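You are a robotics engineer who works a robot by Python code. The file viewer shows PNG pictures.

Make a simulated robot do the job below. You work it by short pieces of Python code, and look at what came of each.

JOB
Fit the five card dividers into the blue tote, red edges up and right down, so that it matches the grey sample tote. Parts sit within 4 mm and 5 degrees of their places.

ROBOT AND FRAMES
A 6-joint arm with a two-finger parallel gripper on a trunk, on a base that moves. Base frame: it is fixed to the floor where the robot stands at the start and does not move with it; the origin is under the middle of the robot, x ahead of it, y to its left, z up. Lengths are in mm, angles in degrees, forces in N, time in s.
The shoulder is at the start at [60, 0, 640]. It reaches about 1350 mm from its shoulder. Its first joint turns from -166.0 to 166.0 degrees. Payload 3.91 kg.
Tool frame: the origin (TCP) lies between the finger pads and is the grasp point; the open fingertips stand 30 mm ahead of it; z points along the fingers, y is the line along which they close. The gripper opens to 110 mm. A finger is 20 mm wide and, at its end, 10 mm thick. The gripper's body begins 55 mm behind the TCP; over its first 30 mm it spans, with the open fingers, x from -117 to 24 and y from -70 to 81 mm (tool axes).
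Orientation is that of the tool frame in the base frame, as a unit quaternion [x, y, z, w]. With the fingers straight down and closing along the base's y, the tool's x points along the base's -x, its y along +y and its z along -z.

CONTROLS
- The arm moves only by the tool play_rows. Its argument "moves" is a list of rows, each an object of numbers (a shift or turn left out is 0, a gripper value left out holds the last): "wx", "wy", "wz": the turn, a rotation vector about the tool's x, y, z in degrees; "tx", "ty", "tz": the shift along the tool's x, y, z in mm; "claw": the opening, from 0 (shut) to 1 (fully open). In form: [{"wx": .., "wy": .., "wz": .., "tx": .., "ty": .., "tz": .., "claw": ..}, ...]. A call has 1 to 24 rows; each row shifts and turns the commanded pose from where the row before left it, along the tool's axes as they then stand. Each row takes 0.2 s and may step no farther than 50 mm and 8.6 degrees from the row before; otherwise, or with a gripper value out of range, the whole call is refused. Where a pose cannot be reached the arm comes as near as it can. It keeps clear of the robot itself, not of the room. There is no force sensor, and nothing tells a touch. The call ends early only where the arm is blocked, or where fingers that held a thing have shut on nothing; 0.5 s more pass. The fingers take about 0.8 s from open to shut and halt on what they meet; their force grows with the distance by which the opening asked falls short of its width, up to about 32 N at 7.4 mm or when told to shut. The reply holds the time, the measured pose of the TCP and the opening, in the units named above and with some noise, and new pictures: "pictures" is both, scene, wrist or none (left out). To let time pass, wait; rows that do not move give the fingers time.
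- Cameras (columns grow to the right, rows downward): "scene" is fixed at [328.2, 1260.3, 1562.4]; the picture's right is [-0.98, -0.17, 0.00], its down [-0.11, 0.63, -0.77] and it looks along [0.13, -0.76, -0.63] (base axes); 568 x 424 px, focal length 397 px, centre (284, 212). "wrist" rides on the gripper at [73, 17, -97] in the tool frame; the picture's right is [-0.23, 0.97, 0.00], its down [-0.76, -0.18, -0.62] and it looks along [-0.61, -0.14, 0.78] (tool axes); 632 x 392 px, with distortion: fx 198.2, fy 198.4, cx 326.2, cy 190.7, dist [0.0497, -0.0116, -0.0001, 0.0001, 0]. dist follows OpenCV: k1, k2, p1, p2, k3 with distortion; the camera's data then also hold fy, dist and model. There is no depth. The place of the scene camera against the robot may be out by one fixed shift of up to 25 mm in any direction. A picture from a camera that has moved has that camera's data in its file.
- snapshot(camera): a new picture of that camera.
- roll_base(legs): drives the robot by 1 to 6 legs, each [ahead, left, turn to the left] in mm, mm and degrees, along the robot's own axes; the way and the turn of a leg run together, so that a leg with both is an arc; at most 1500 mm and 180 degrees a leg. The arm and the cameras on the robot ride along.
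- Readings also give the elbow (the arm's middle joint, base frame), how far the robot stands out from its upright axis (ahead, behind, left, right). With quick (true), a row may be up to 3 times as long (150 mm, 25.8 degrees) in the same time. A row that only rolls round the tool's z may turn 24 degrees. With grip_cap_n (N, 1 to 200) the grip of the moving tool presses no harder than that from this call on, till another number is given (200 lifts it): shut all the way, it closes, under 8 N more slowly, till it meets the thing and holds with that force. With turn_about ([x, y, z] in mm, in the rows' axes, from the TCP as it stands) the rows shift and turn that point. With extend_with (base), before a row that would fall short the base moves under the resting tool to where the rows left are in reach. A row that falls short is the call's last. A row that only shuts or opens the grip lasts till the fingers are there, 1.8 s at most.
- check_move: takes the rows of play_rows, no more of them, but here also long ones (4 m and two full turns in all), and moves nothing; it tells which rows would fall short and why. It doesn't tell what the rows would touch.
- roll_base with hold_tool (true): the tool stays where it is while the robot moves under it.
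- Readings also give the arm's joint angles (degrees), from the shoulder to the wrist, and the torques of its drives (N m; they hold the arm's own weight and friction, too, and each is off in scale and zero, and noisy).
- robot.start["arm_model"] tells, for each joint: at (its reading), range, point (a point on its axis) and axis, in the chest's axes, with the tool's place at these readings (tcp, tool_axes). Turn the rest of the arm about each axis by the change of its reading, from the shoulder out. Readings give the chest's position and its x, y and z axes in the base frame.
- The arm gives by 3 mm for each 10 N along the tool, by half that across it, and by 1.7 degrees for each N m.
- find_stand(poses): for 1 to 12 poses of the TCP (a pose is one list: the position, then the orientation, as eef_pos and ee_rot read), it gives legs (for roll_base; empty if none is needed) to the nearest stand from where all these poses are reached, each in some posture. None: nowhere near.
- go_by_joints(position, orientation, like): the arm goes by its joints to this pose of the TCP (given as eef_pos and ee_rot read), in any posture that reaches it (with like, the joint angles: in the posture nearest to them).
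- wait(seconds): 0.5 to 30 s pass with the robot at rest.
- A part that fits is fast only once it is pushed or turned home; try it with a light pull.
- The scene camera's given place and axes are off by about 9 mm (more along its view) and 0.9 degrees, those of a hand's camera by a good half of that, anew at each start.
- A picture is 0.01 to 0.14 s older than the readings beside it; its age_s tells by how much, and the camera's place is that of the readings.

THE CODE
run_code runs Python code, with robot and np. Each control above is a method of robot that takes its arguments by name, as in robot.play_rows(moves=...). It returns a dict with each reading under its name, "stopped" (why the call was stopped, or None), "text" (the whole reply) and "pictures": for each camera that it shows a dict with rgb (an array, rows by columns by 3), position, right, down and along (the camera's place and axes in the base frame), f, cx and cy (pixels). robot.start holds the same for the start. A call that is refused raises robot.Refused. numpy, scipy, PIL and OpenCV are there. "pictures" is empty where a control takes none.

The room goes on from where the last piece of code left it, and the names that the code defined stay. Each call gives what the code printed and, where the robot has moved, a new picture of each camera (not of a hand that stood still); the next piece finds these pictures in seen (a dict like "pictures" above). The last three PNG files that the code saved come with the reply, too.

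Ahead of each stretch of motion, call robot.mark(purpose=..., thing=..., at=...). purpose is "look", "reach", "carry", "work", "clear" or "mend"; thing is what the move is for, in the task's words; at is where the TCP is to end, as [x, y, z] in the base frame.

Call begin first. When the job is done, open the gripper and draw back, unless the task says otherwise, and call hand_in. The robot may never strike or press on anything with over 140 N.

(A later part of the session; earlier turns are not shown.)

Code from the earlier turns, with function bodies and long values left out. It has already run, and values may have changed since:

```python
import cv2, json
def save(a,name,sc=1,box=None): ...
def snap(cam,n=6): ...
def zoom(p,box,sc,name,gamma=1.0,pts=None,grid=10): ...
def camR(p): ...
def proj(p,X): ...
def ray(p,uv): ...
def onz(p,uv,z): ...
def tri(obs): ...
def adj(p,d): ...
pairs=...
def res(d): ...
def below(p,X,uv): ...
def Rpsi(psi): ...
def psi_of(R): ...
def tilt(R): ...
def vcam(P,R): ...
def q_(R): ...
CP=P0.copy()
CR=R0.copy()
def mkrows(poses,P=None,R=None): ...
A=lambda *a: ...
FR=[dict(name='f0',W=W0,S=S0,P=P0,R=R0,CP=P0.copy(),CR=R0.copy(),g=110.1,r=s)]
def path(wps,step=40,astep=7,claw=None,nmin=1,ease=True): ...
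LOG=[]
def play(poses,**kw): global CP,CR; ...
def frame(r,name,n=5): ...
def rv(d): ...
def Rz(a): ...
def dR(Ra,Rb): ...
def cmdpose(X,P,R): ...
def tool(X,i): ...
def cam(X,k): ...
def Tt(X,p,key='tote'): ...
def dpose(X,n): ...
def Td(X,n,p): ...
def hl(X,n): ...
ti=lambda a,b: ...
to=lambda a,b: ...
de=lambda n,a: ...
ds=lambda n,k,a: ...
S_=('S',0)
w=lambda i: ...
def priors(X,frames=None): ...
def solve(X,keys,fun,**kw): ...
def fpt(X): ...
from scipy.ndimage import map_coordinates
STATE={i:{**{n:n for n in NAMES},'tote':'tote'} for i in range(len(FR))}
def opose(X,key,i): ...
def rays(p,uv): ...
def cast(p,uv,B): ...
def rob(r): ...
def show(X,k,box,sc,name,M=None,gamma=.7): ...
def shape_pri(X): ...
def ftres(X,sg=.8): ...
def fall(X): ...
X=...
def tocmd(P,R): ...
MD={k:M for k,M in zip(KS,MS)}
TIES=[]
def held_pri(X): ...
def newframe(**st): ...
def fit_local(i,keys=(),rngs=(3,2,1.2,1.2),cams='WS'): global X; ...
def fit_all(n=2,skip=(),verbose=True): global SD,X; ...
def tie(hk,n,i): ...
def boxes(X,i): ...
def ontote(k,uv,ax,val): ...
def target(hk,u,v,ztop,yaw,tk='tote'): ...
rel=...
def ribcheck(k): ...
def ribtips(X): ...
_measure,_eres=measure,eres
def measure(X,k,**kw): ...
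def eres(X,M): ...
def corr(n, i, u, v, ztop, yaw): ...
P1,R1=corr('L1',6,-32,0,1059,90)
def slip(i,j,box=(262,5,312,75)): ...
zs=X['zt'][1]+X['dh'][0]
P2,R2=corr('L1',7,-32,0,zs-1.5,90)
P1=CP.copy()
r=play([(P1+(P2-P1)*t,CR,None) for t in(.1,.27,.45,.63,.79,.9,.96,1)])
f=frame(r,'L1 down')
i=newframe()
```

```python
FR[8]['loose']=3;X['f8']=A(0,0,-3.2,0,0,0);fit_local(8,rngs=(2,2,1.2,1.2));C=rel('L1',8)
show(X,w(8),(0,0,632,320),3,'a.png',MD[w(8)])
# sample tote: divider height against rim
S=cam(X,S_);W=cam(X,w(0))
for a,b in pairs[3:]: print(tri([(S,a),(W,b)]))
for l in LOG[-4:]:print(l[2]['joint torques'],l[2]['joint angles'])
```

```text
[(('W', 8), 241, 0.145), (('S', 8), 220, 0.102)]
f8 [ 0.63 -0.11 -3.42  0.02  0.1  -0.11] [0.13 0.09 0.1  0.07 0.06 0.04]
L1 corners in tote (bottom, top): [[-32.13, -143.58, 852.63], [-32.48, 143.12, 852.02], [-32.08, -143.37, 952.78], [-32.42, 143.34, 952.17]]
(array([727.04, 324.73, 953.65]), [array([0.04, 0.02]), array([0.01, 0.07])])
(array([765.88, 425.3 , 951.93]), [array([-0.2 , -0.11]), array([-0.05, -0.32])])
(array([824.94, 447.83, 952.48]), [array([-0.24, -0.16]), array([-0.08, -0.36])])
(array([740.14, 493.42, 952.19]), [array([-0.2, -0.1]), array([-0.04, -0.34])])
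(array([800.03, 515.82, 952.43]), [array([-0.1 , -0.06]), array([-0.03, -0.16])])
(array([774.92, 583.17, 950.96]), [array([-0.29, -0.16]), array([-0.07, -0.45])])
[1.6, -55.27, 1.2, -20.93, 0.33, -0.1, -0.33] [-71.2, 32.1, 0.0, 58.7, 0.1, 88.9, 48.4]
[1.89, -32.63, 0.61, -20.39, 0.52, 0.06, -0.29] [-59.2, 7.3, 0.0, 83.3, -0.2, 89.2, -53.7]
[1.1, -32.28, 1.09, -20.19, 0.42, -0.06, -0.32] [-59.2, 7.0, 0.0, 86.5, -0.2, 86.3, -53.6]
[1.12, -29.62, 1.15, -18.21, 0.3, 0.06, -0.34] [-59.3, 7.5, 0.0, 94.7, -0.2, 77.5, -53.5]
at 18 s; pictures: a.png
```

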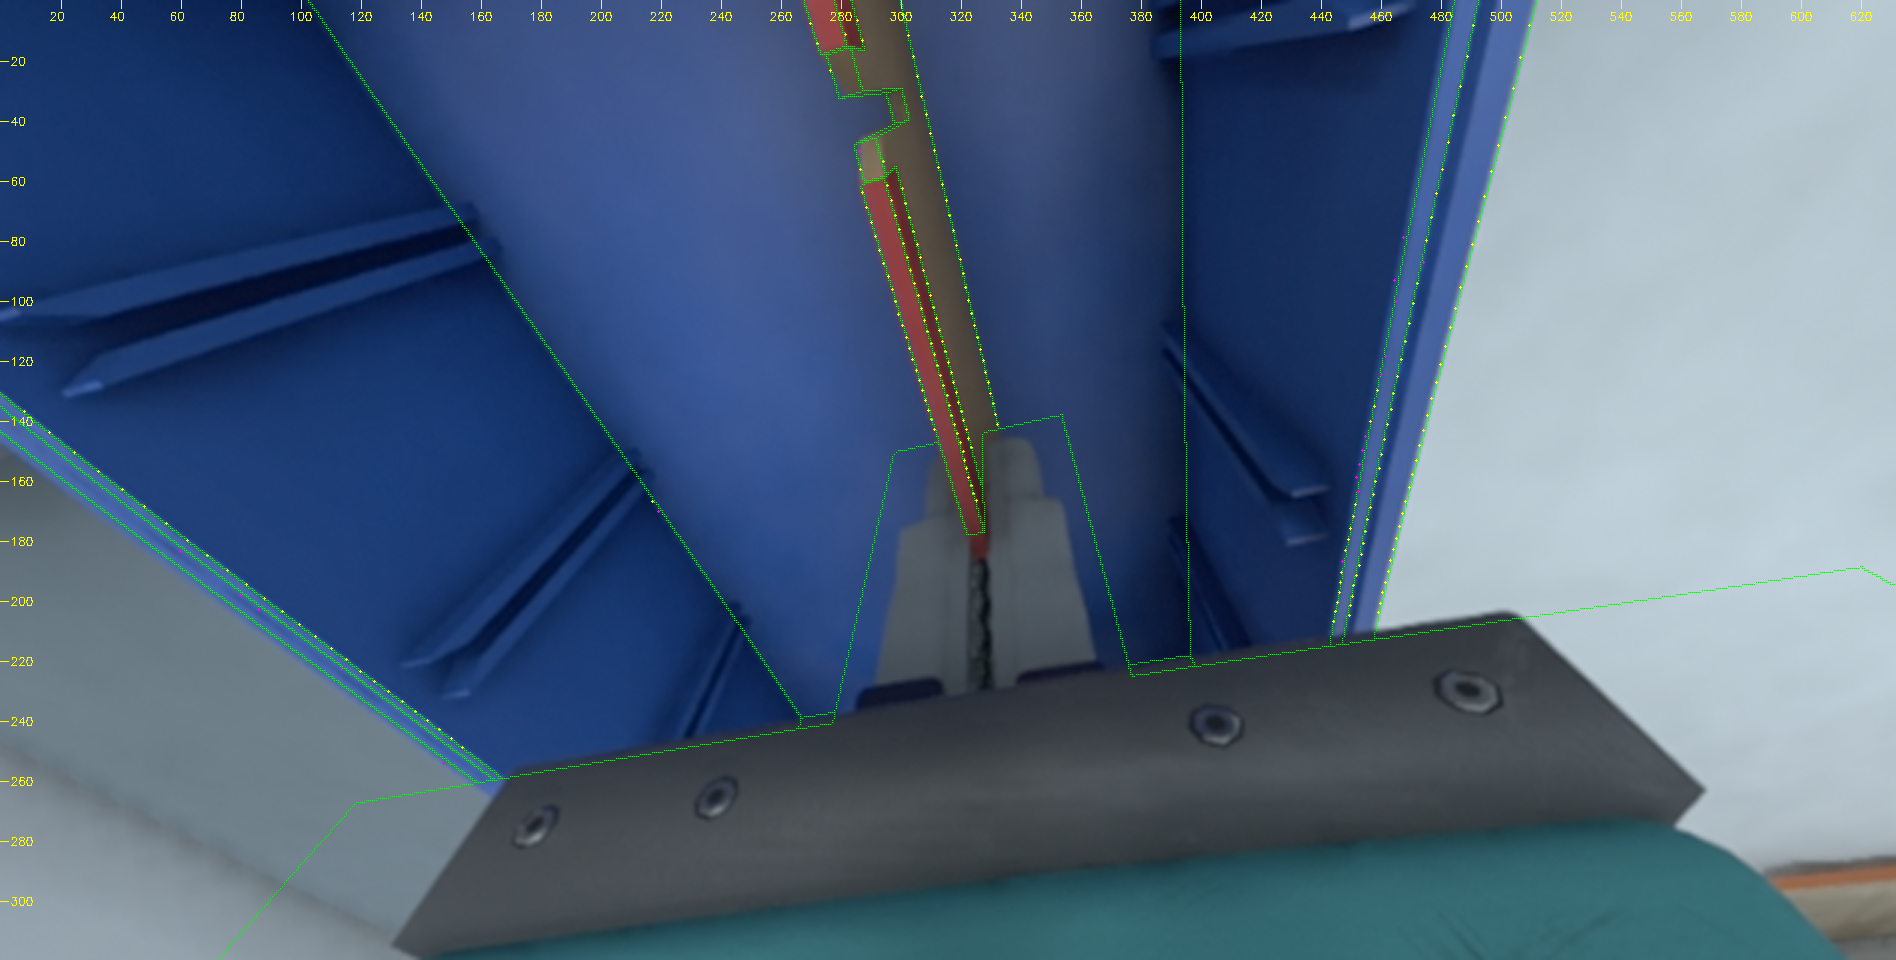

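```python
def placed(n,i):
    P,R=opose(X,STATE[i][n],i);X['P'+n]=np.r_[P,0,0,np.degrees(np.arctan2(R[1,0],R[0,0]))];x0=X['P'+n].copy()
    TIES.append(lambda X:(X['P'+n]-x0)/A(1,1,1.5,1,.3,.5));return 'P'+n
def leave_to(n,thing_old,thing,zh=1000,zmid=1012):
    d=X[n];Pt,Rt=tocmd(A(d[0],d[1],zh),Rpsi(d[2]));p0=CP.copy();a0=psi_of(CR);a1=psi_of(Rt)
    ps=path([(A(p0[0],p0[1],992),CR),(A(*(p0*.9+Pt*.1)[:2],zmid),Rpsi(a0+(a1-a0)*.06)),(A(*(p0*.15+Pt*.85)[:2],zmid),Rpsi(a0+(a1-a0)*.88)),(Pt,Rt)],step=38,astep=7.8)
    c=robot.check_move(moves=mkrows(ps))['text'];print(c,len(ps));assert c.startswith('every row')
    robot.mark(purpose='clear',thing=thing_old,at=[float(p0[0]),float(p0[1]),992])
    play([(CP,CR,26/110)])
    robot.mark(purpose='reach',thing=thing,at=[float(d[0]),float(d[1]),945])
    return play(ps)
pk=placed('L1',8)
r=leave_to('L2','first long card divider','second long card divider')
f=frame(r,'L2 hover');i=newframe(L1=pk);fit_local(i,[pk]);fit_all();C=rel('L1',i)
show(X,w(i),(0,0,632,320),3,'a.png',MD[w(i)]);show(X,('S',i),(220,130,420,424),5,'c.png',MD['S',i])
```

```text
every row is in reach 15
t 18.4 cmd [405.16 578.61 940.48] meas-cmd(tool) [ 0.32  1.83 -1.02] rot [ 0.13  0.1  -0.02] grip 25.5 tq [1.02, -32.98, 1.43, -20.46, 0.51, -0.06, -0.39]
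t 22.2 cmd [ 325.78  924.33 1000.84] meas-cmd(tool) [ 0.8  -0.67  0.04] rot [ 0.39 -0.09 -0.04] grip 25.5 tq [0.56, -62.47, 0.89, -20.17, 0.24, -0.02, -0.36]
L2 hover 9 cam in cmd tool [ 73.09  17.29 -97.13] [ 0.27 -0.22 -0.11] in meas tool [ 72.11  17.34 -97.41]
[(('W', 9), 153, 0.126), (('S', 9), 133, 0.095)]
f9 [ 0.    0.96 -0.72  0.21 -0.15 -0.15] [0.23 0.05 0.16 0.04 0.05 0.04]
PL1 [405.58 576.35 952.51  -0.    -0.   112.92] [0.78 0.96 1.49 1.   0.3  0.34]
[('S0', 376, 0.09), ('W0', 115, 0.06), ('W1', 146, 0.08), ('W2', 387, 0.08), ('W3', 505, 0.1), ('W4', 314, 0.09), ('W5', 370, 0.1), ('S5', 199, 0.07), ('W6', 306, 0.09), ('S6', 248, 0.1), ('W7', 349, 0.09), ('S7', 243, 0.1), ('W8', 241, 0.11), ('S8', 220, 0.1), ('W9', 166, 0.09), ('S9', 132, 0.09)]
he [-0.27 -2.64 -0.68 -0.32 -0.18  0.25] [0.24 0.15 0.48 0.03 0.04 0.05]
sc [-0.09 -2.96 -5.7   0.48 -0.29  0.87] [1.02 0.59 1.02 0.04 0.06 0.05]
G [-0.27 -1.2   0.12 -0.14 -0.01 -0.1 ] [0.29 0.29 0.33 0.04 0.05 0.04]
tote [434.93 588.93  22.97] [0.25 0.24 0.05]
td [ 95.4  145.31 956.4  104.12 154.18 955.27] [0.08 0.12 0.52 0.09 0.12 0.52]
zt [848.18 852.03] [0.56 0.56]
dd [143.18  93.49 954.7    1.47  13.93  72.06   6.08] [0.18 0.24 0.52 0.04 0.07 0.09 0.1 ]
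L1 [353.23 858.55  22.98  -0.06] [0.32 0.3  0.06 0.07]
L2 [325.96 922.97  22.95   0.02] [0.35 0.33 0.05 0.04]
s1 [532.27 358.77  23.02  -0.04] [0.41 0.35 0.11 0.2 ]
s2 [555.69 303.58  22.97  -0.04] [0.46 0.37 0.1  0.15]
s3 [579.29 248.39  22.94   0.15] [0.5  0.39 0.1  0.17]
dh [100.     2.25  51.67  32.01   0.11] [0.21 0.13 1.1  0.15 0.04]
lip [9.4  2.35] [0.1  0.04]
bias [-0.79  0.02] [0.08 0.09]
HL1 [-0.82 -0.03  9.09 -0.04 -0.02  0.04] [0.31 0.12 0.54 0.04 0.1  0.06]
rib [  5.43 950.84  72.07  32.01] [0.05 0.52 0.09 0.14]
f7 [ 0.36 -0.19 -1.07  0.06 -0.08 -0.06] [0.29 0.29 0.29 0.07 0.06 0.04]
f8 [ 0.34  0.14 -3.19  0.01  0.08 -0.06] [0.31 0.3  0.3  0.08 0.07 0.05]
PL1 [405.46 576.3  952.5    0.2   -0.   112.95] [0.73 0.96 1.49 0.49 0.3  0.31]
f9 [ 0.1   0.67 -0.5   0.19 -0.13 -0.14] [0.34 0.29 0.36 0.05 0.06 0.05]
L1 corners in tote (bottom, top): [[-32.46, -143.3, 852.49], [-32.37, 143.05, 852.51], [-32.11, -143.3, 952.49], [-32.02, 143.05, 952.51]]
at 22 s; pictures: scene, wrist, a.png, c.png
```

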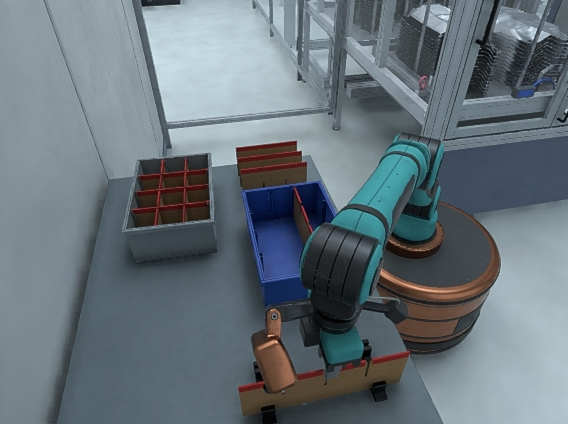

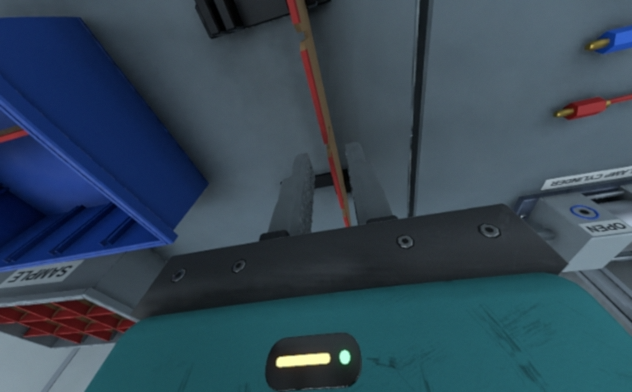

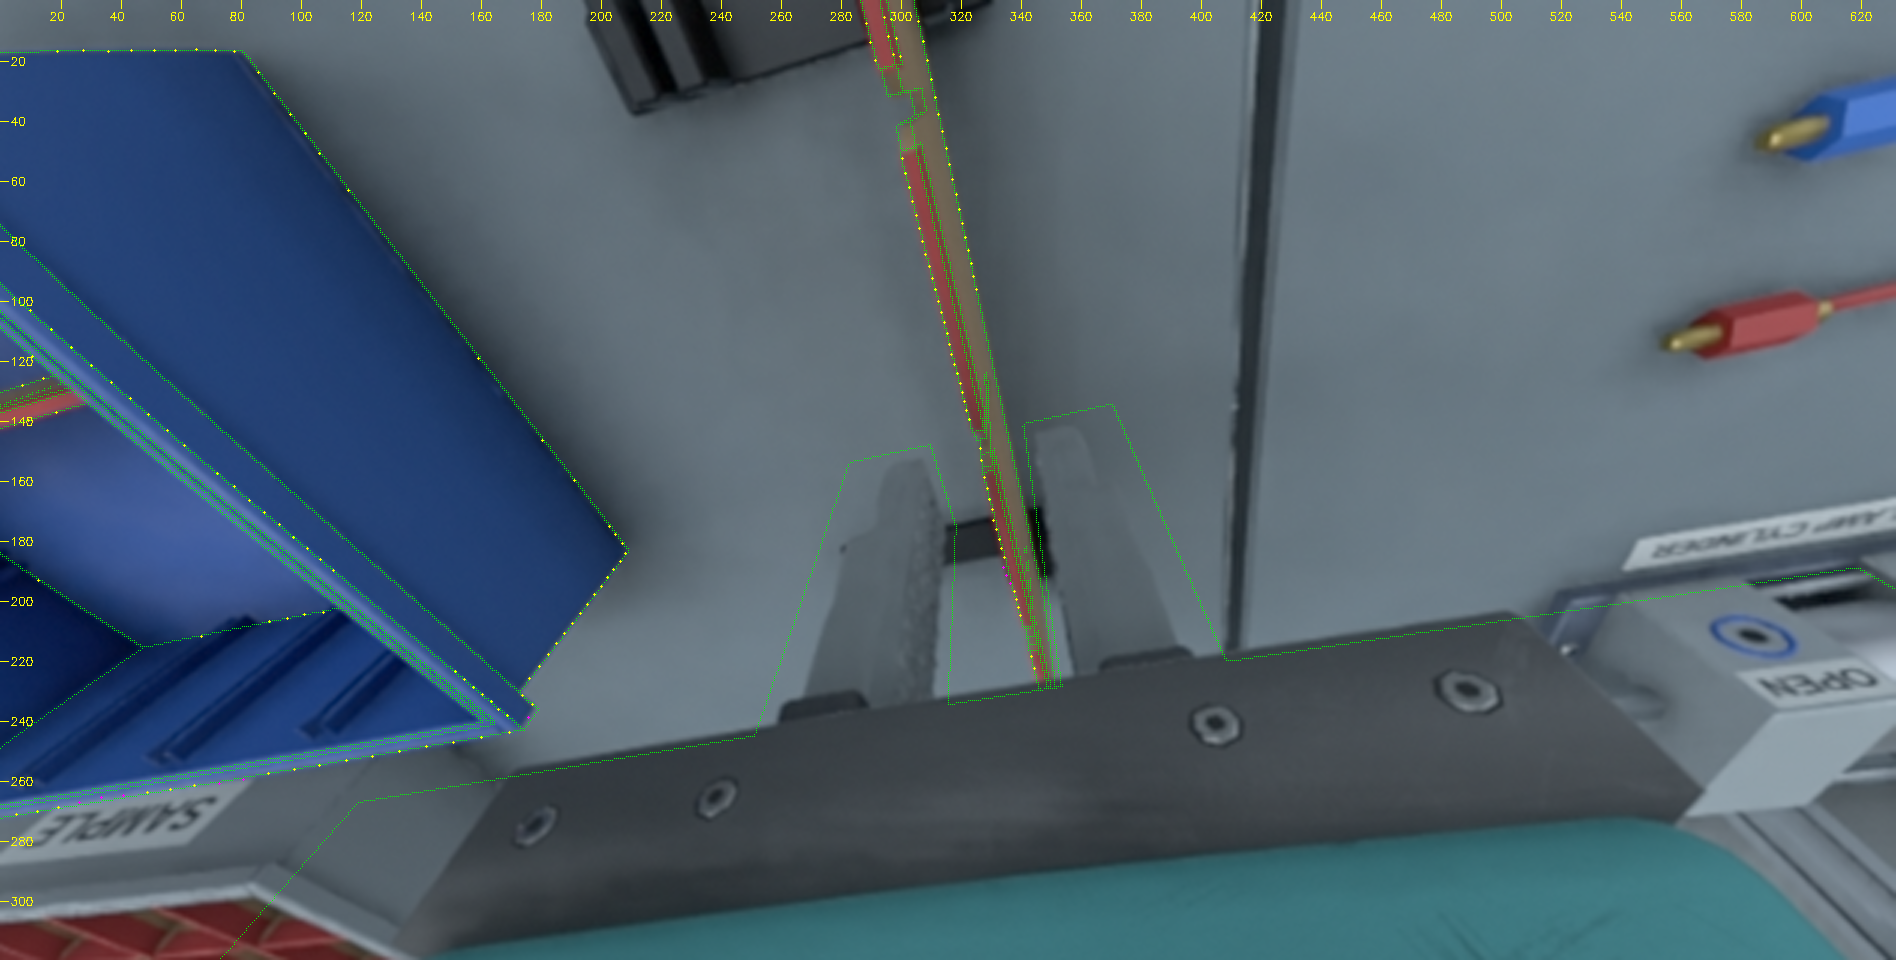

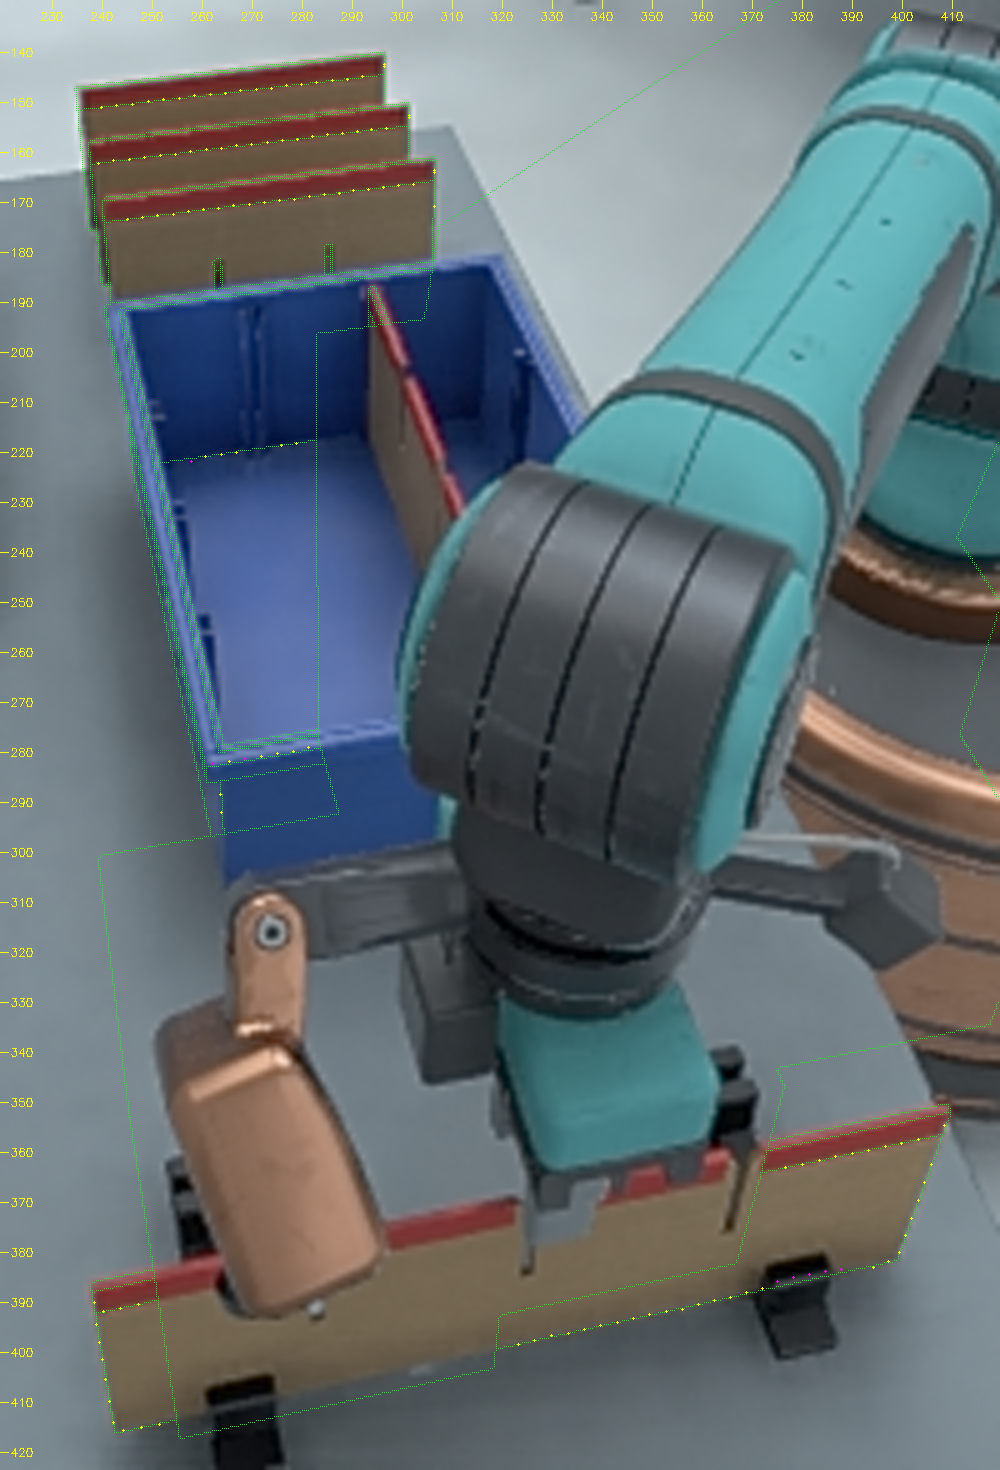

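```python
def grasp(n,i,dx=0):
    d=X[n];R=Rpsi(d[2]);P=A(d[0],d[1],X['dd'][2]-9.5)+Rz(d[2])@A(dx,0,0);e=X['f%d'%i]*.6;R=R@rv(e[3:]).T;P,R=tocmd(P-R@e[:3],R)
    ps=path([(A(P[0],P[1],985),R),(P,R)],step=22)
    r=play(ps+[(ps[-1][0],ps[-1][1],0.0)])
    f=frame(r,n+' grip');X['H'+n]=A(-dx,0,9,0,0,0);i=newframe(**{n:'H'+n});TIES.append(tie('H'+n,n,i));fit_local(i,['H'+n]);return i
i=grasp('L2',9,.6);slip(6,i)
show(X,w(i),(0,0,632,320),3,'a.png',MD[w(i)])
```

```text
t 24.3 cmd [326.43 924.01 945.64] meas-cmd(tool) [ 0.   -2.51  0.83] rot [0.41 0.35 0.23] grip 2.5 tq [1.54, -61.01, 1.53, -20.21, 0.34, -0.15, -0.39]
L2 grip 10 cam in cmd tool [ 70.55  16.38 -96.34] [0.25 0.41 0.27] in meas tool [ 71.2   17.91 -96.88]
[(('W', 10), 166, 0.086), (('S', 10), 124, 0.1)]
f10 [-0.75 -0.11 -0.05  0.06  0.16  0.03] [0.28 0.19 0.18 0.05 0.05 0.05]
HL2 [-1.42 -0.06  9.93  0.06 -0.22  0.05] [0.32 0.07 0.3  0.04 0.11 0.06]
slip px [-1.61 -3.28] 0.989
at 24 s; pictures: scene, wrist, a.png
```

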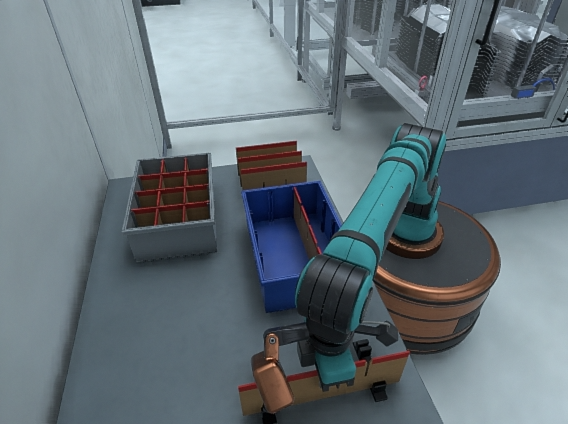

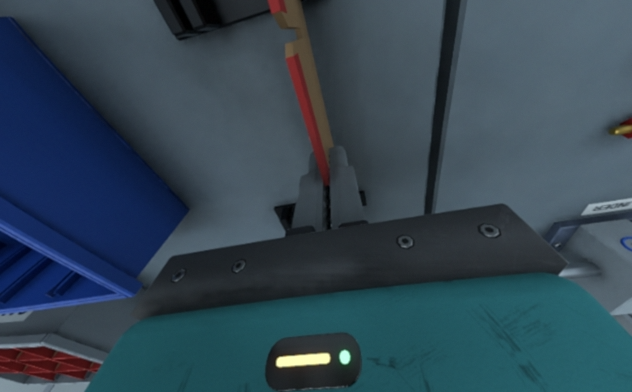

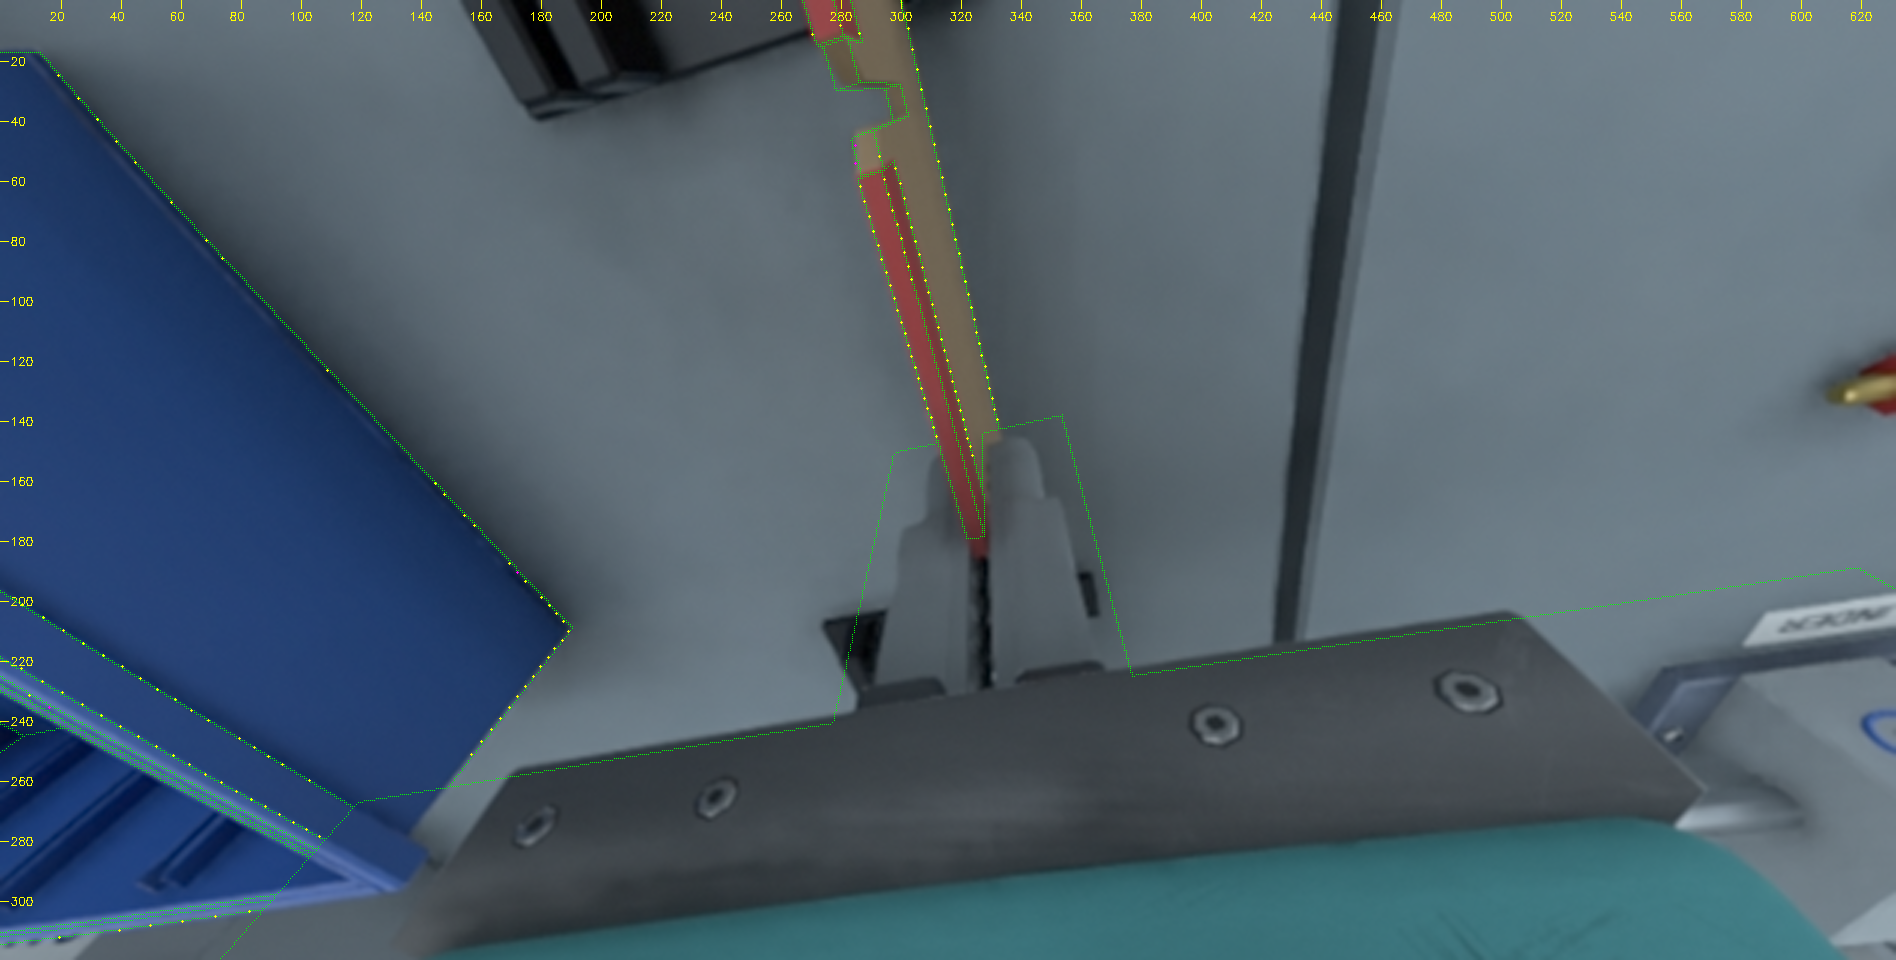

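```python
def slotpx(X,hk):
    P,R=opose(X,hk,6);return proj(cam(X,w(6)),P+R@A(-X['dd'][5],0,0))
TIES.append(lambda X:A(((slotpx(X,'HL2')-slotpx(X,'HL1'))-A(-1.61,-3.28))@A(.29,.957)/.25))
Pt,Rt=tocmd(*target('HL2',31.3,0,1064,90));print(Pt,psi_of(Rt))
p0=CP.copy();ps0=psi_of(CR);mid=lambda t,z:A(*(p0*(1-t)+Pt*t)[:2],z)
ps=path([(p0+A(0,0,45),CR),(mid(.07,1030),CR),(mid(.25,1070),Rpsi(ps0+9)),(mid(.72,1073),Rpsi(ps0+62)),(Pt,Rt)],step=34,astep=7.5)
print(len(ps));print(np.array([[*p[0],psi_of(p[1])] for p in ps]))
c=robot.check_move(moves=mkrows(ps))['text'];print(c)
if c.startswith('every row'):
    robot.mark(purpose='carry',thing='second long card divider',at=[float(Pt[0]),float(Pt[1]),942])
    r=play(ps);f=frame(r,'L2 hover');i=newframe();slip(10,i)
    fit_local(i);fit_all();rel('L1',i);rel('L2',i)
    show(X,w(i),(0,0,632,320),3,'a.png',MD[w(i)]);show(X,('S',i),(220,130,400,330),6,'c.png',MD['S',i]);print(len(MD[w(i)]['tips'])//3,eres(X,MD[w(i)])[-len(MD[w(i)]['tips'])//3:])
```

```text
[ 463.43  603.51 1053.97] 113.01254351999549
17
[[ 326.43  924.01  963.11   22.96]
 [ 326.62  923.56  995.24   22.96]
 [ 333.89  906.56 1024.26   22.96]
 [ 343.69  883.64 1047.96   24.53]
 [ 355.53  855.93 1066.85   29.46]
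 [ 365.88  831.72 1070.49   34.75]
 [ 375.24  809.82 1071.27   40.91]
 [ 384.12  789.06 1071.89   47.98]
 [ 392.7   768.97 1072.35   55.68]
 [ 401.2   749.1  1072.68   63.73]
 [ 409.8   728.97 1072.88   71.86]
 [ 418.71  708.14 1072.98   79.8 ]
 [ 428.1   686.16 1072.79   87.29]
 [ 437.89  663.27 1069.81   94.64]
 [ 447.95  639.73 1064.27  101.99]
 [ 458.23  615.68 1057.45  109.34]
 [ 463.43  603.51 1053.97  113.01]]
every row is in reach
t 28.3 cmd [ 463.43  603.51 1053.97] meas-cmd(tool) [ 0.75  0.57 -1.73] rot [-0.17  0.23  0.01] grip 2.5 tq [1.63, -37.71, 1.12, -20.13, 0.38, -0.05, -0.33]
L2 hover 11 cam in cmd tool [ 71.88  17.93 -99.16] [-0.2   0.36  0.17] in meas tool [ 71.53  17.64 -97.09]
slip px [0.37 0.04] 0.995
[(('W', 11), 424, 0.159), (('S', 11), 126, 0.176)]
f11 [-0.56 -1.06 -0.48 -0.24  0.09  0.05] [0.14 0.13 0.09 0.05 0.05 0.03]
[('S0', 377, 0.09), ('W0', 115, 0.07), ('W1', 146, 0.08), ('W2', 385, 0.08), ('W3', 505, 0.09), ('W4', 314, 0.09), ('W5', 372, 0.1), ('S5', 198, 0.07), ('W6', 307, 0.09), ('S6', 248, 0.1), ('W7', 349, 0.09), ('S7', 241, 0.1), ('W8', 241, 0.11), ('S8', 219, 0.09), ('W9', 164, 0.08), ('S9', 131, 0.09), ('W10', 169, 0.09), ('S10', 125, 0.1), ('W11', 421, 0.08), ('S11', 125, 0.15)]
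he [-0.32 -2.66 -0.52 -0.33 -0.17  0.25] [0.22 0.13 0.45 0.03 0.03 0.04]
sc [-0.16 -3.12 -6.3   0.46 -0.31  0.86] [0.93 0.52 0.96 0.04 0.05 0.05]
G [-0.22 -1.21  0.24 -0.17  0.   -0.12] [0.26 0.26 0.3  0.04 0.04 0.04]
tote [434.9  588.87  22.96] [0.22 0.22 0.04]
td [ 95.37 145.32 956.31 104.11 154.18 955.16] [0.08 0.11 0.48 0.08 0.11 0.48]
zt [848.29 851.95] [0.51 0.52]
dd [143.08  93.5  954.61   1.46  13.92  72.05   6.1 ] [0.17 0.22 0.48 0.03 0.06 0.09 0.09]
L1 [353.27 858.48  22.96  -0.08] [0.29 0.26 0.05 0.07]
L2 [325.98 922.85  22.93   0.  ] [0.31 0.29 0.05 0.04]
s1 [532.18 358.72  23.01  -0.03] [0.38 0.32 0.11 0.2 ]
s2 [555.6  303.52  22.97  -0.04] [0.43 0.35 0.1  0.15]
s3 [579.2  248.33  22.94   0.16] [0.46 0.36 0.1  0.17]
dh [99.94  2.24 51.72 31.99  0.12] [0.2  0.11 0.84 0.15 0.03]
lip [9.36 2.34] [0.06 0.04]
bias [-0.81  0.04] [0.07 0.09]
HL1 [-0.71 -0.04  8.95 -0.03 -0.03  0.04] [0.23 0.1  0.51 0.04 0.1  0.05]
rib [  5.42 950.74  72.06  31.99] [0.04 0.49 0.08 0.14]
PL1 [405.31 576.3  954.02   0.13  -0.07 112.99] [0.28 0.35 0.81 0.12 0.25 0.08]
f9 [ 0.27  0.59 -0.49  0.19 -0.16 -0.14] [0.31 0.26 0.33 0.05 0.06 0.05]
HL2 [-1.65 -0.04  9.78  0.04 -0.28  0.03] [0.23 0.1  0.55 0.05 0.11 0.06]
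f10 [-0.74 -0.17 -0.11  0.05  0.19  0.04] [0.3  0.3  0.34 0.06 0.06 0.05]
f11 [-0.63 -0.32 -0.5  -0.03  0.11  0.01] [0.27 0.28 0.27 0.07 0.06 0.04]
L1 corners in tote (bottom, top): [[-32.28, -142.99, 853.9], [-32.46, 143.17, 854.25], [-32.06, -143.12, 953.84], [-32.23, 143.05, 954.2]]
L2 corners in tote (bottom, top): [[31.6, -142.75, 964.69], [31.81, 143.41, 964.32], [31.64, -142.62, 1064.64], [31.86, 143.54, 1064.27]]
8 [-0.   -0.01 -0.01 -0.04  0.    0.1  -0.11 -0.  ]
at 28 s; pictures: scene, wrist, a.png, c.png
```

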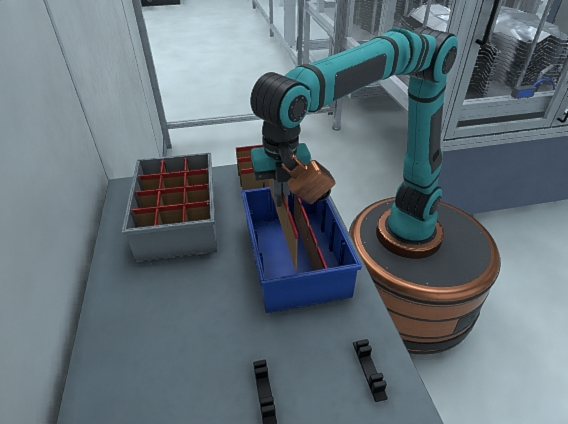

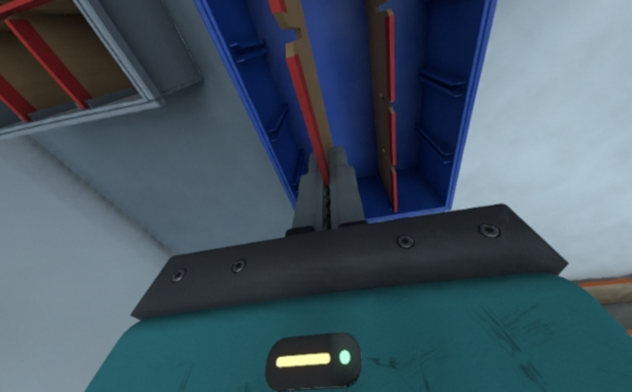

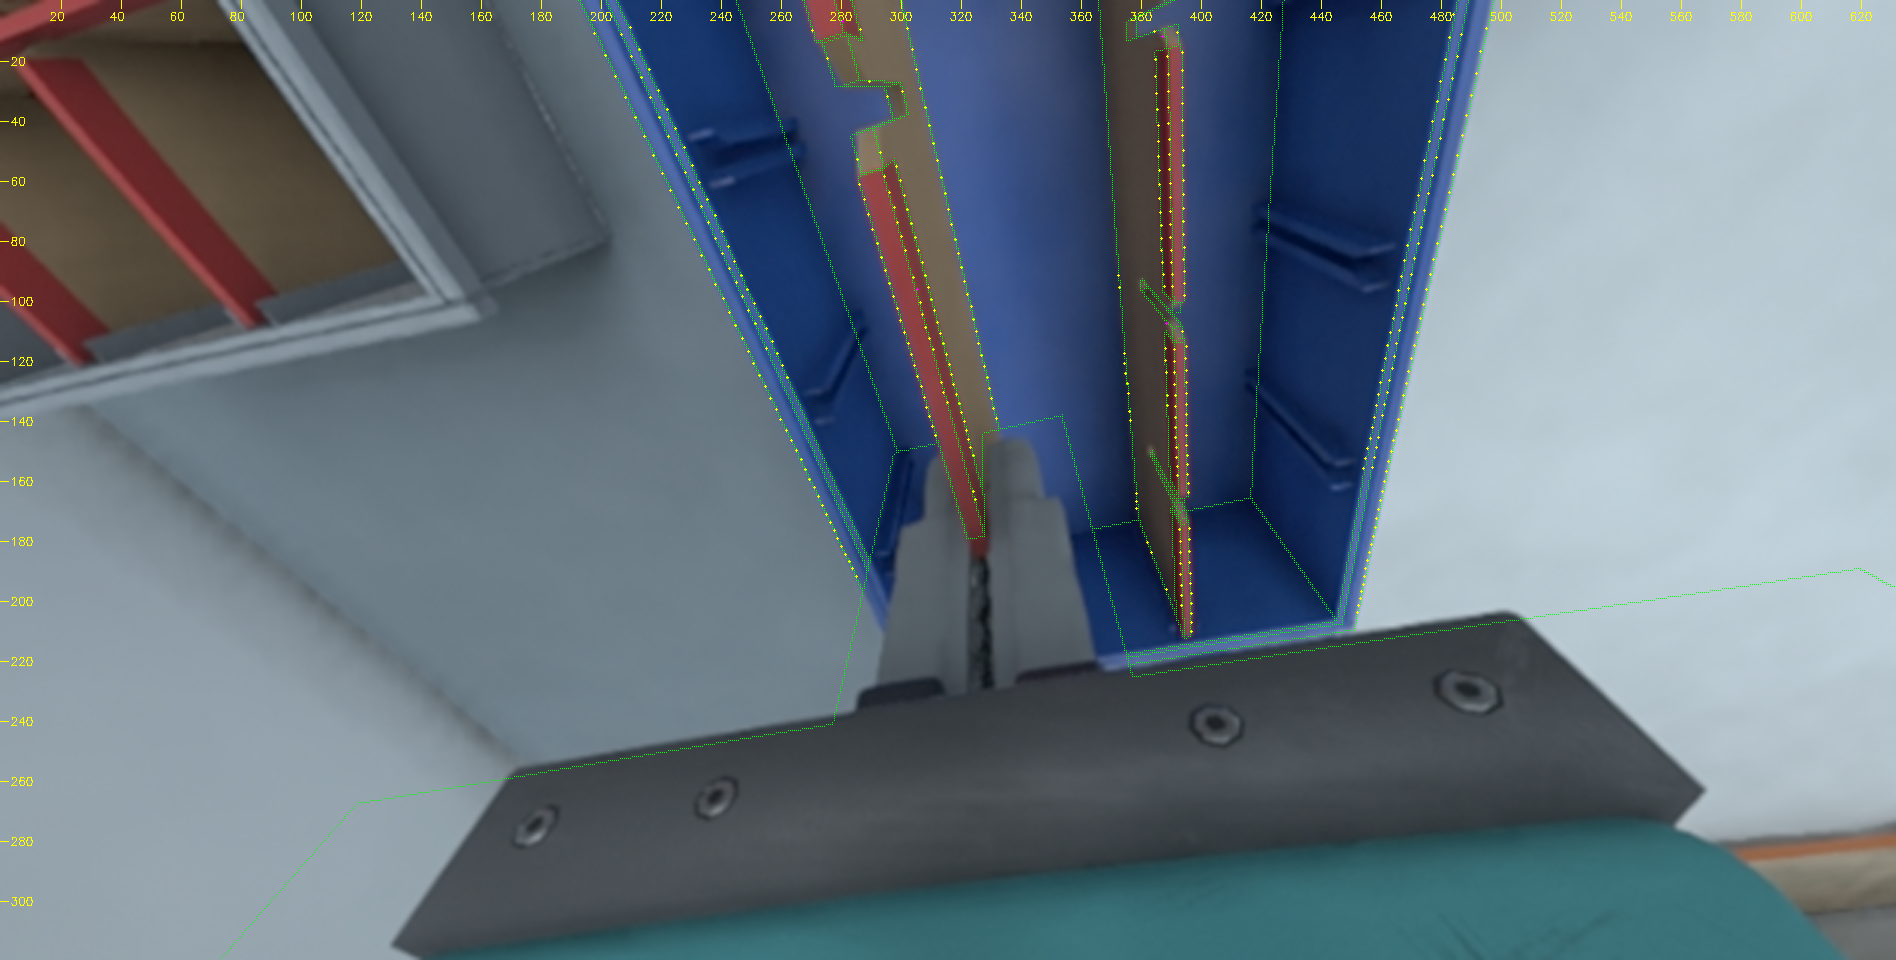

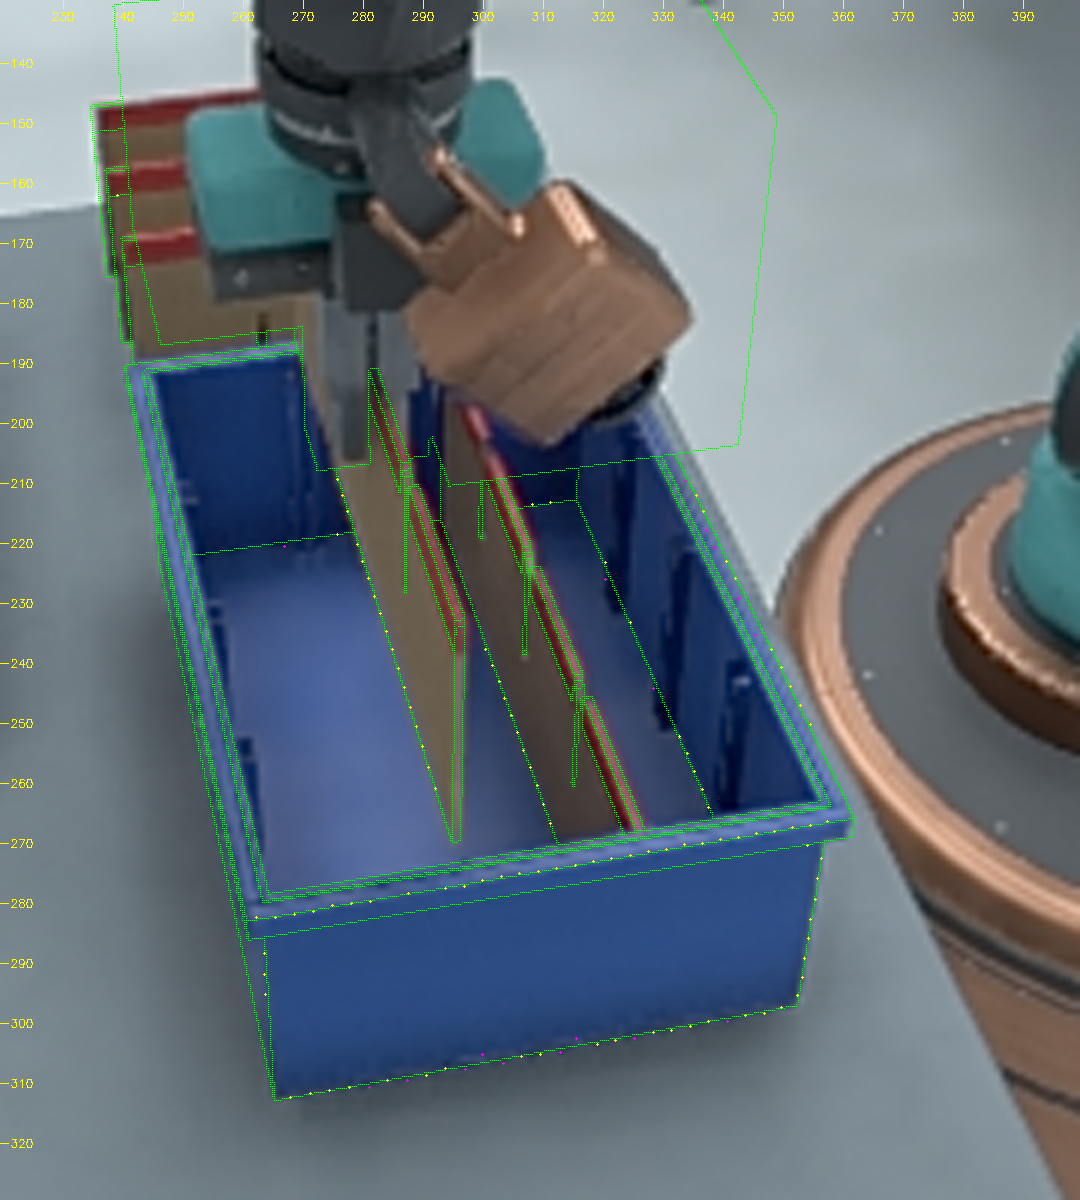

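```python
def slip(i,j,box=(262,5,312,75)):
    def g(k):
        a=FR[k]['W']['rgbf'][box[1]:box[3],box[0]:box[2]];return np.clip(((a[...,0]-a[...,1])/(a[...,0]+a[...,1]+1)-.13)/.17,0,1).astype(np.float32)
    M=np.eye(2,3,dtype=np.float32);cc,M=cv2.findTransformECC(g(i),g(j),M,cv2.MOTION_TRANSLATION);print('slip px',M[:,2],round(cc,3));return np.linalg.norm(M[:,2])
P1,R1=corr('L2',11,32.1,0.1,1059,90);P2,R2=corr('L2',11,32.1,0.1,1036,90);print(Rz(23).T@(P1-CP),dR(CR,R1))
r=play([(P1,R1,None)]+[(P1+(P2-P1)*t,R2,None) for t in(.15,.35,.65,1)])
f=frame(r,'L2 in mouth');i=newframe();X['f%d'%i]=X['f11']+A(0,0,-.8,0,0,0);fit_local(i,rngs=(2,1.2,1.2));C=rel('L2',i)
if slip(11,i)<1.2 and abs(C[2:,2].mean()-1037)<2:
    P2,R2=corr('L2',i,32,-.3,949.5,90);print(Rz(23).T@(P2-CP),dR(CR,R2));P1=CP.copy()
    r=play([(P1+(P2-P1)*t,CR,None) for t in(.1,.27,.45,.63,.79,.9,.96,1)])
    f=frame(r,'L2 down');i=newframe();f['loose']=3;X['f%d'%i]=X['f%d'%(i-1)]+A(0,0,-2.9,0,0,0);fit_local(i,rngs=(3,2,1.2,1.2));C=rel('L2',i);slip(i-1,i)
zoom(f['S'],(220,130,400,330),6,'c.png',.7);show(X,w(i),(0,0,632,320),3,'a.png',MD[w(i)])
```

```text
[ 0.36 -0.33 -5.45] [ 0.03 -0.07 -0.04]
t 29.9 cmd [ 463.9   603.41 1025.52] meas-cmd(tool) [2.04 0.1  0.22] rot [-0.04  0.34  0.21] grip 2.5 tq [1.89, -37.3, 1.44, -20.47, 0.15, -0.1, -0.18]
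L2 in mouth 12 cam in cmd tool [ 75.02  16.36 -98.31] [-0.18  0.32  0.35] in meas tool [ 73.63  16.06 -98.08]
[(('W', 12), 450, 0.09), (('S', 12), 122, 0.124)]
f12 [ 0.95 -0.74 -0.36  0.04  0.13 -0.  ] [0.11 0.08 0.06 0.04 0.04 0.02]
L2 corners in tote (bottom, top): [[32.65, -144.59, 935.96], [32.6, 141.57, 935.87], [32.53, -144.56, 1035.91], [32.48, 141.6, 1035.82]]
slip px [-0.27  0.12] 0.999
[ -0.41   1.42 -86.36] [-0.07 -0.02  0.01]
t 31.7 cmd [462.96 604.56 939.16] meas-cmd(tool) [ 2.24  1.01 -3.04] rot [0.12 0.37 0.21] grip 2.5 tq [-0.46, -34.09, 1.58, -17.27, 0.9, 0.35, -0.31]
L2 down 13 cam in cmd tool [  73.42   17.7  -101.57] [-0.05  0.36  0.22] in meas tool [ 71.88  16.22 -98.1 ]
[(('W', 13), 376, 0.104), (('S', 13), 99, 0.123)]
f13 [ 0.81  0.47 -3.58  0.39  0.15  0.09] [0.07 0.03 0.03 0.03 0.04 0.03]
L2 corners in tote (bottom, top): [[31.22, -143.3, 852.89], [31.64, 142.86, 852.67], [30.5, -143.22, 952.83], [30.92, 142.94, 952.61]]
slip px [0.03 0.04] 1.0
at 32 s; pictures: scene, wrist, c.png, a.png
```

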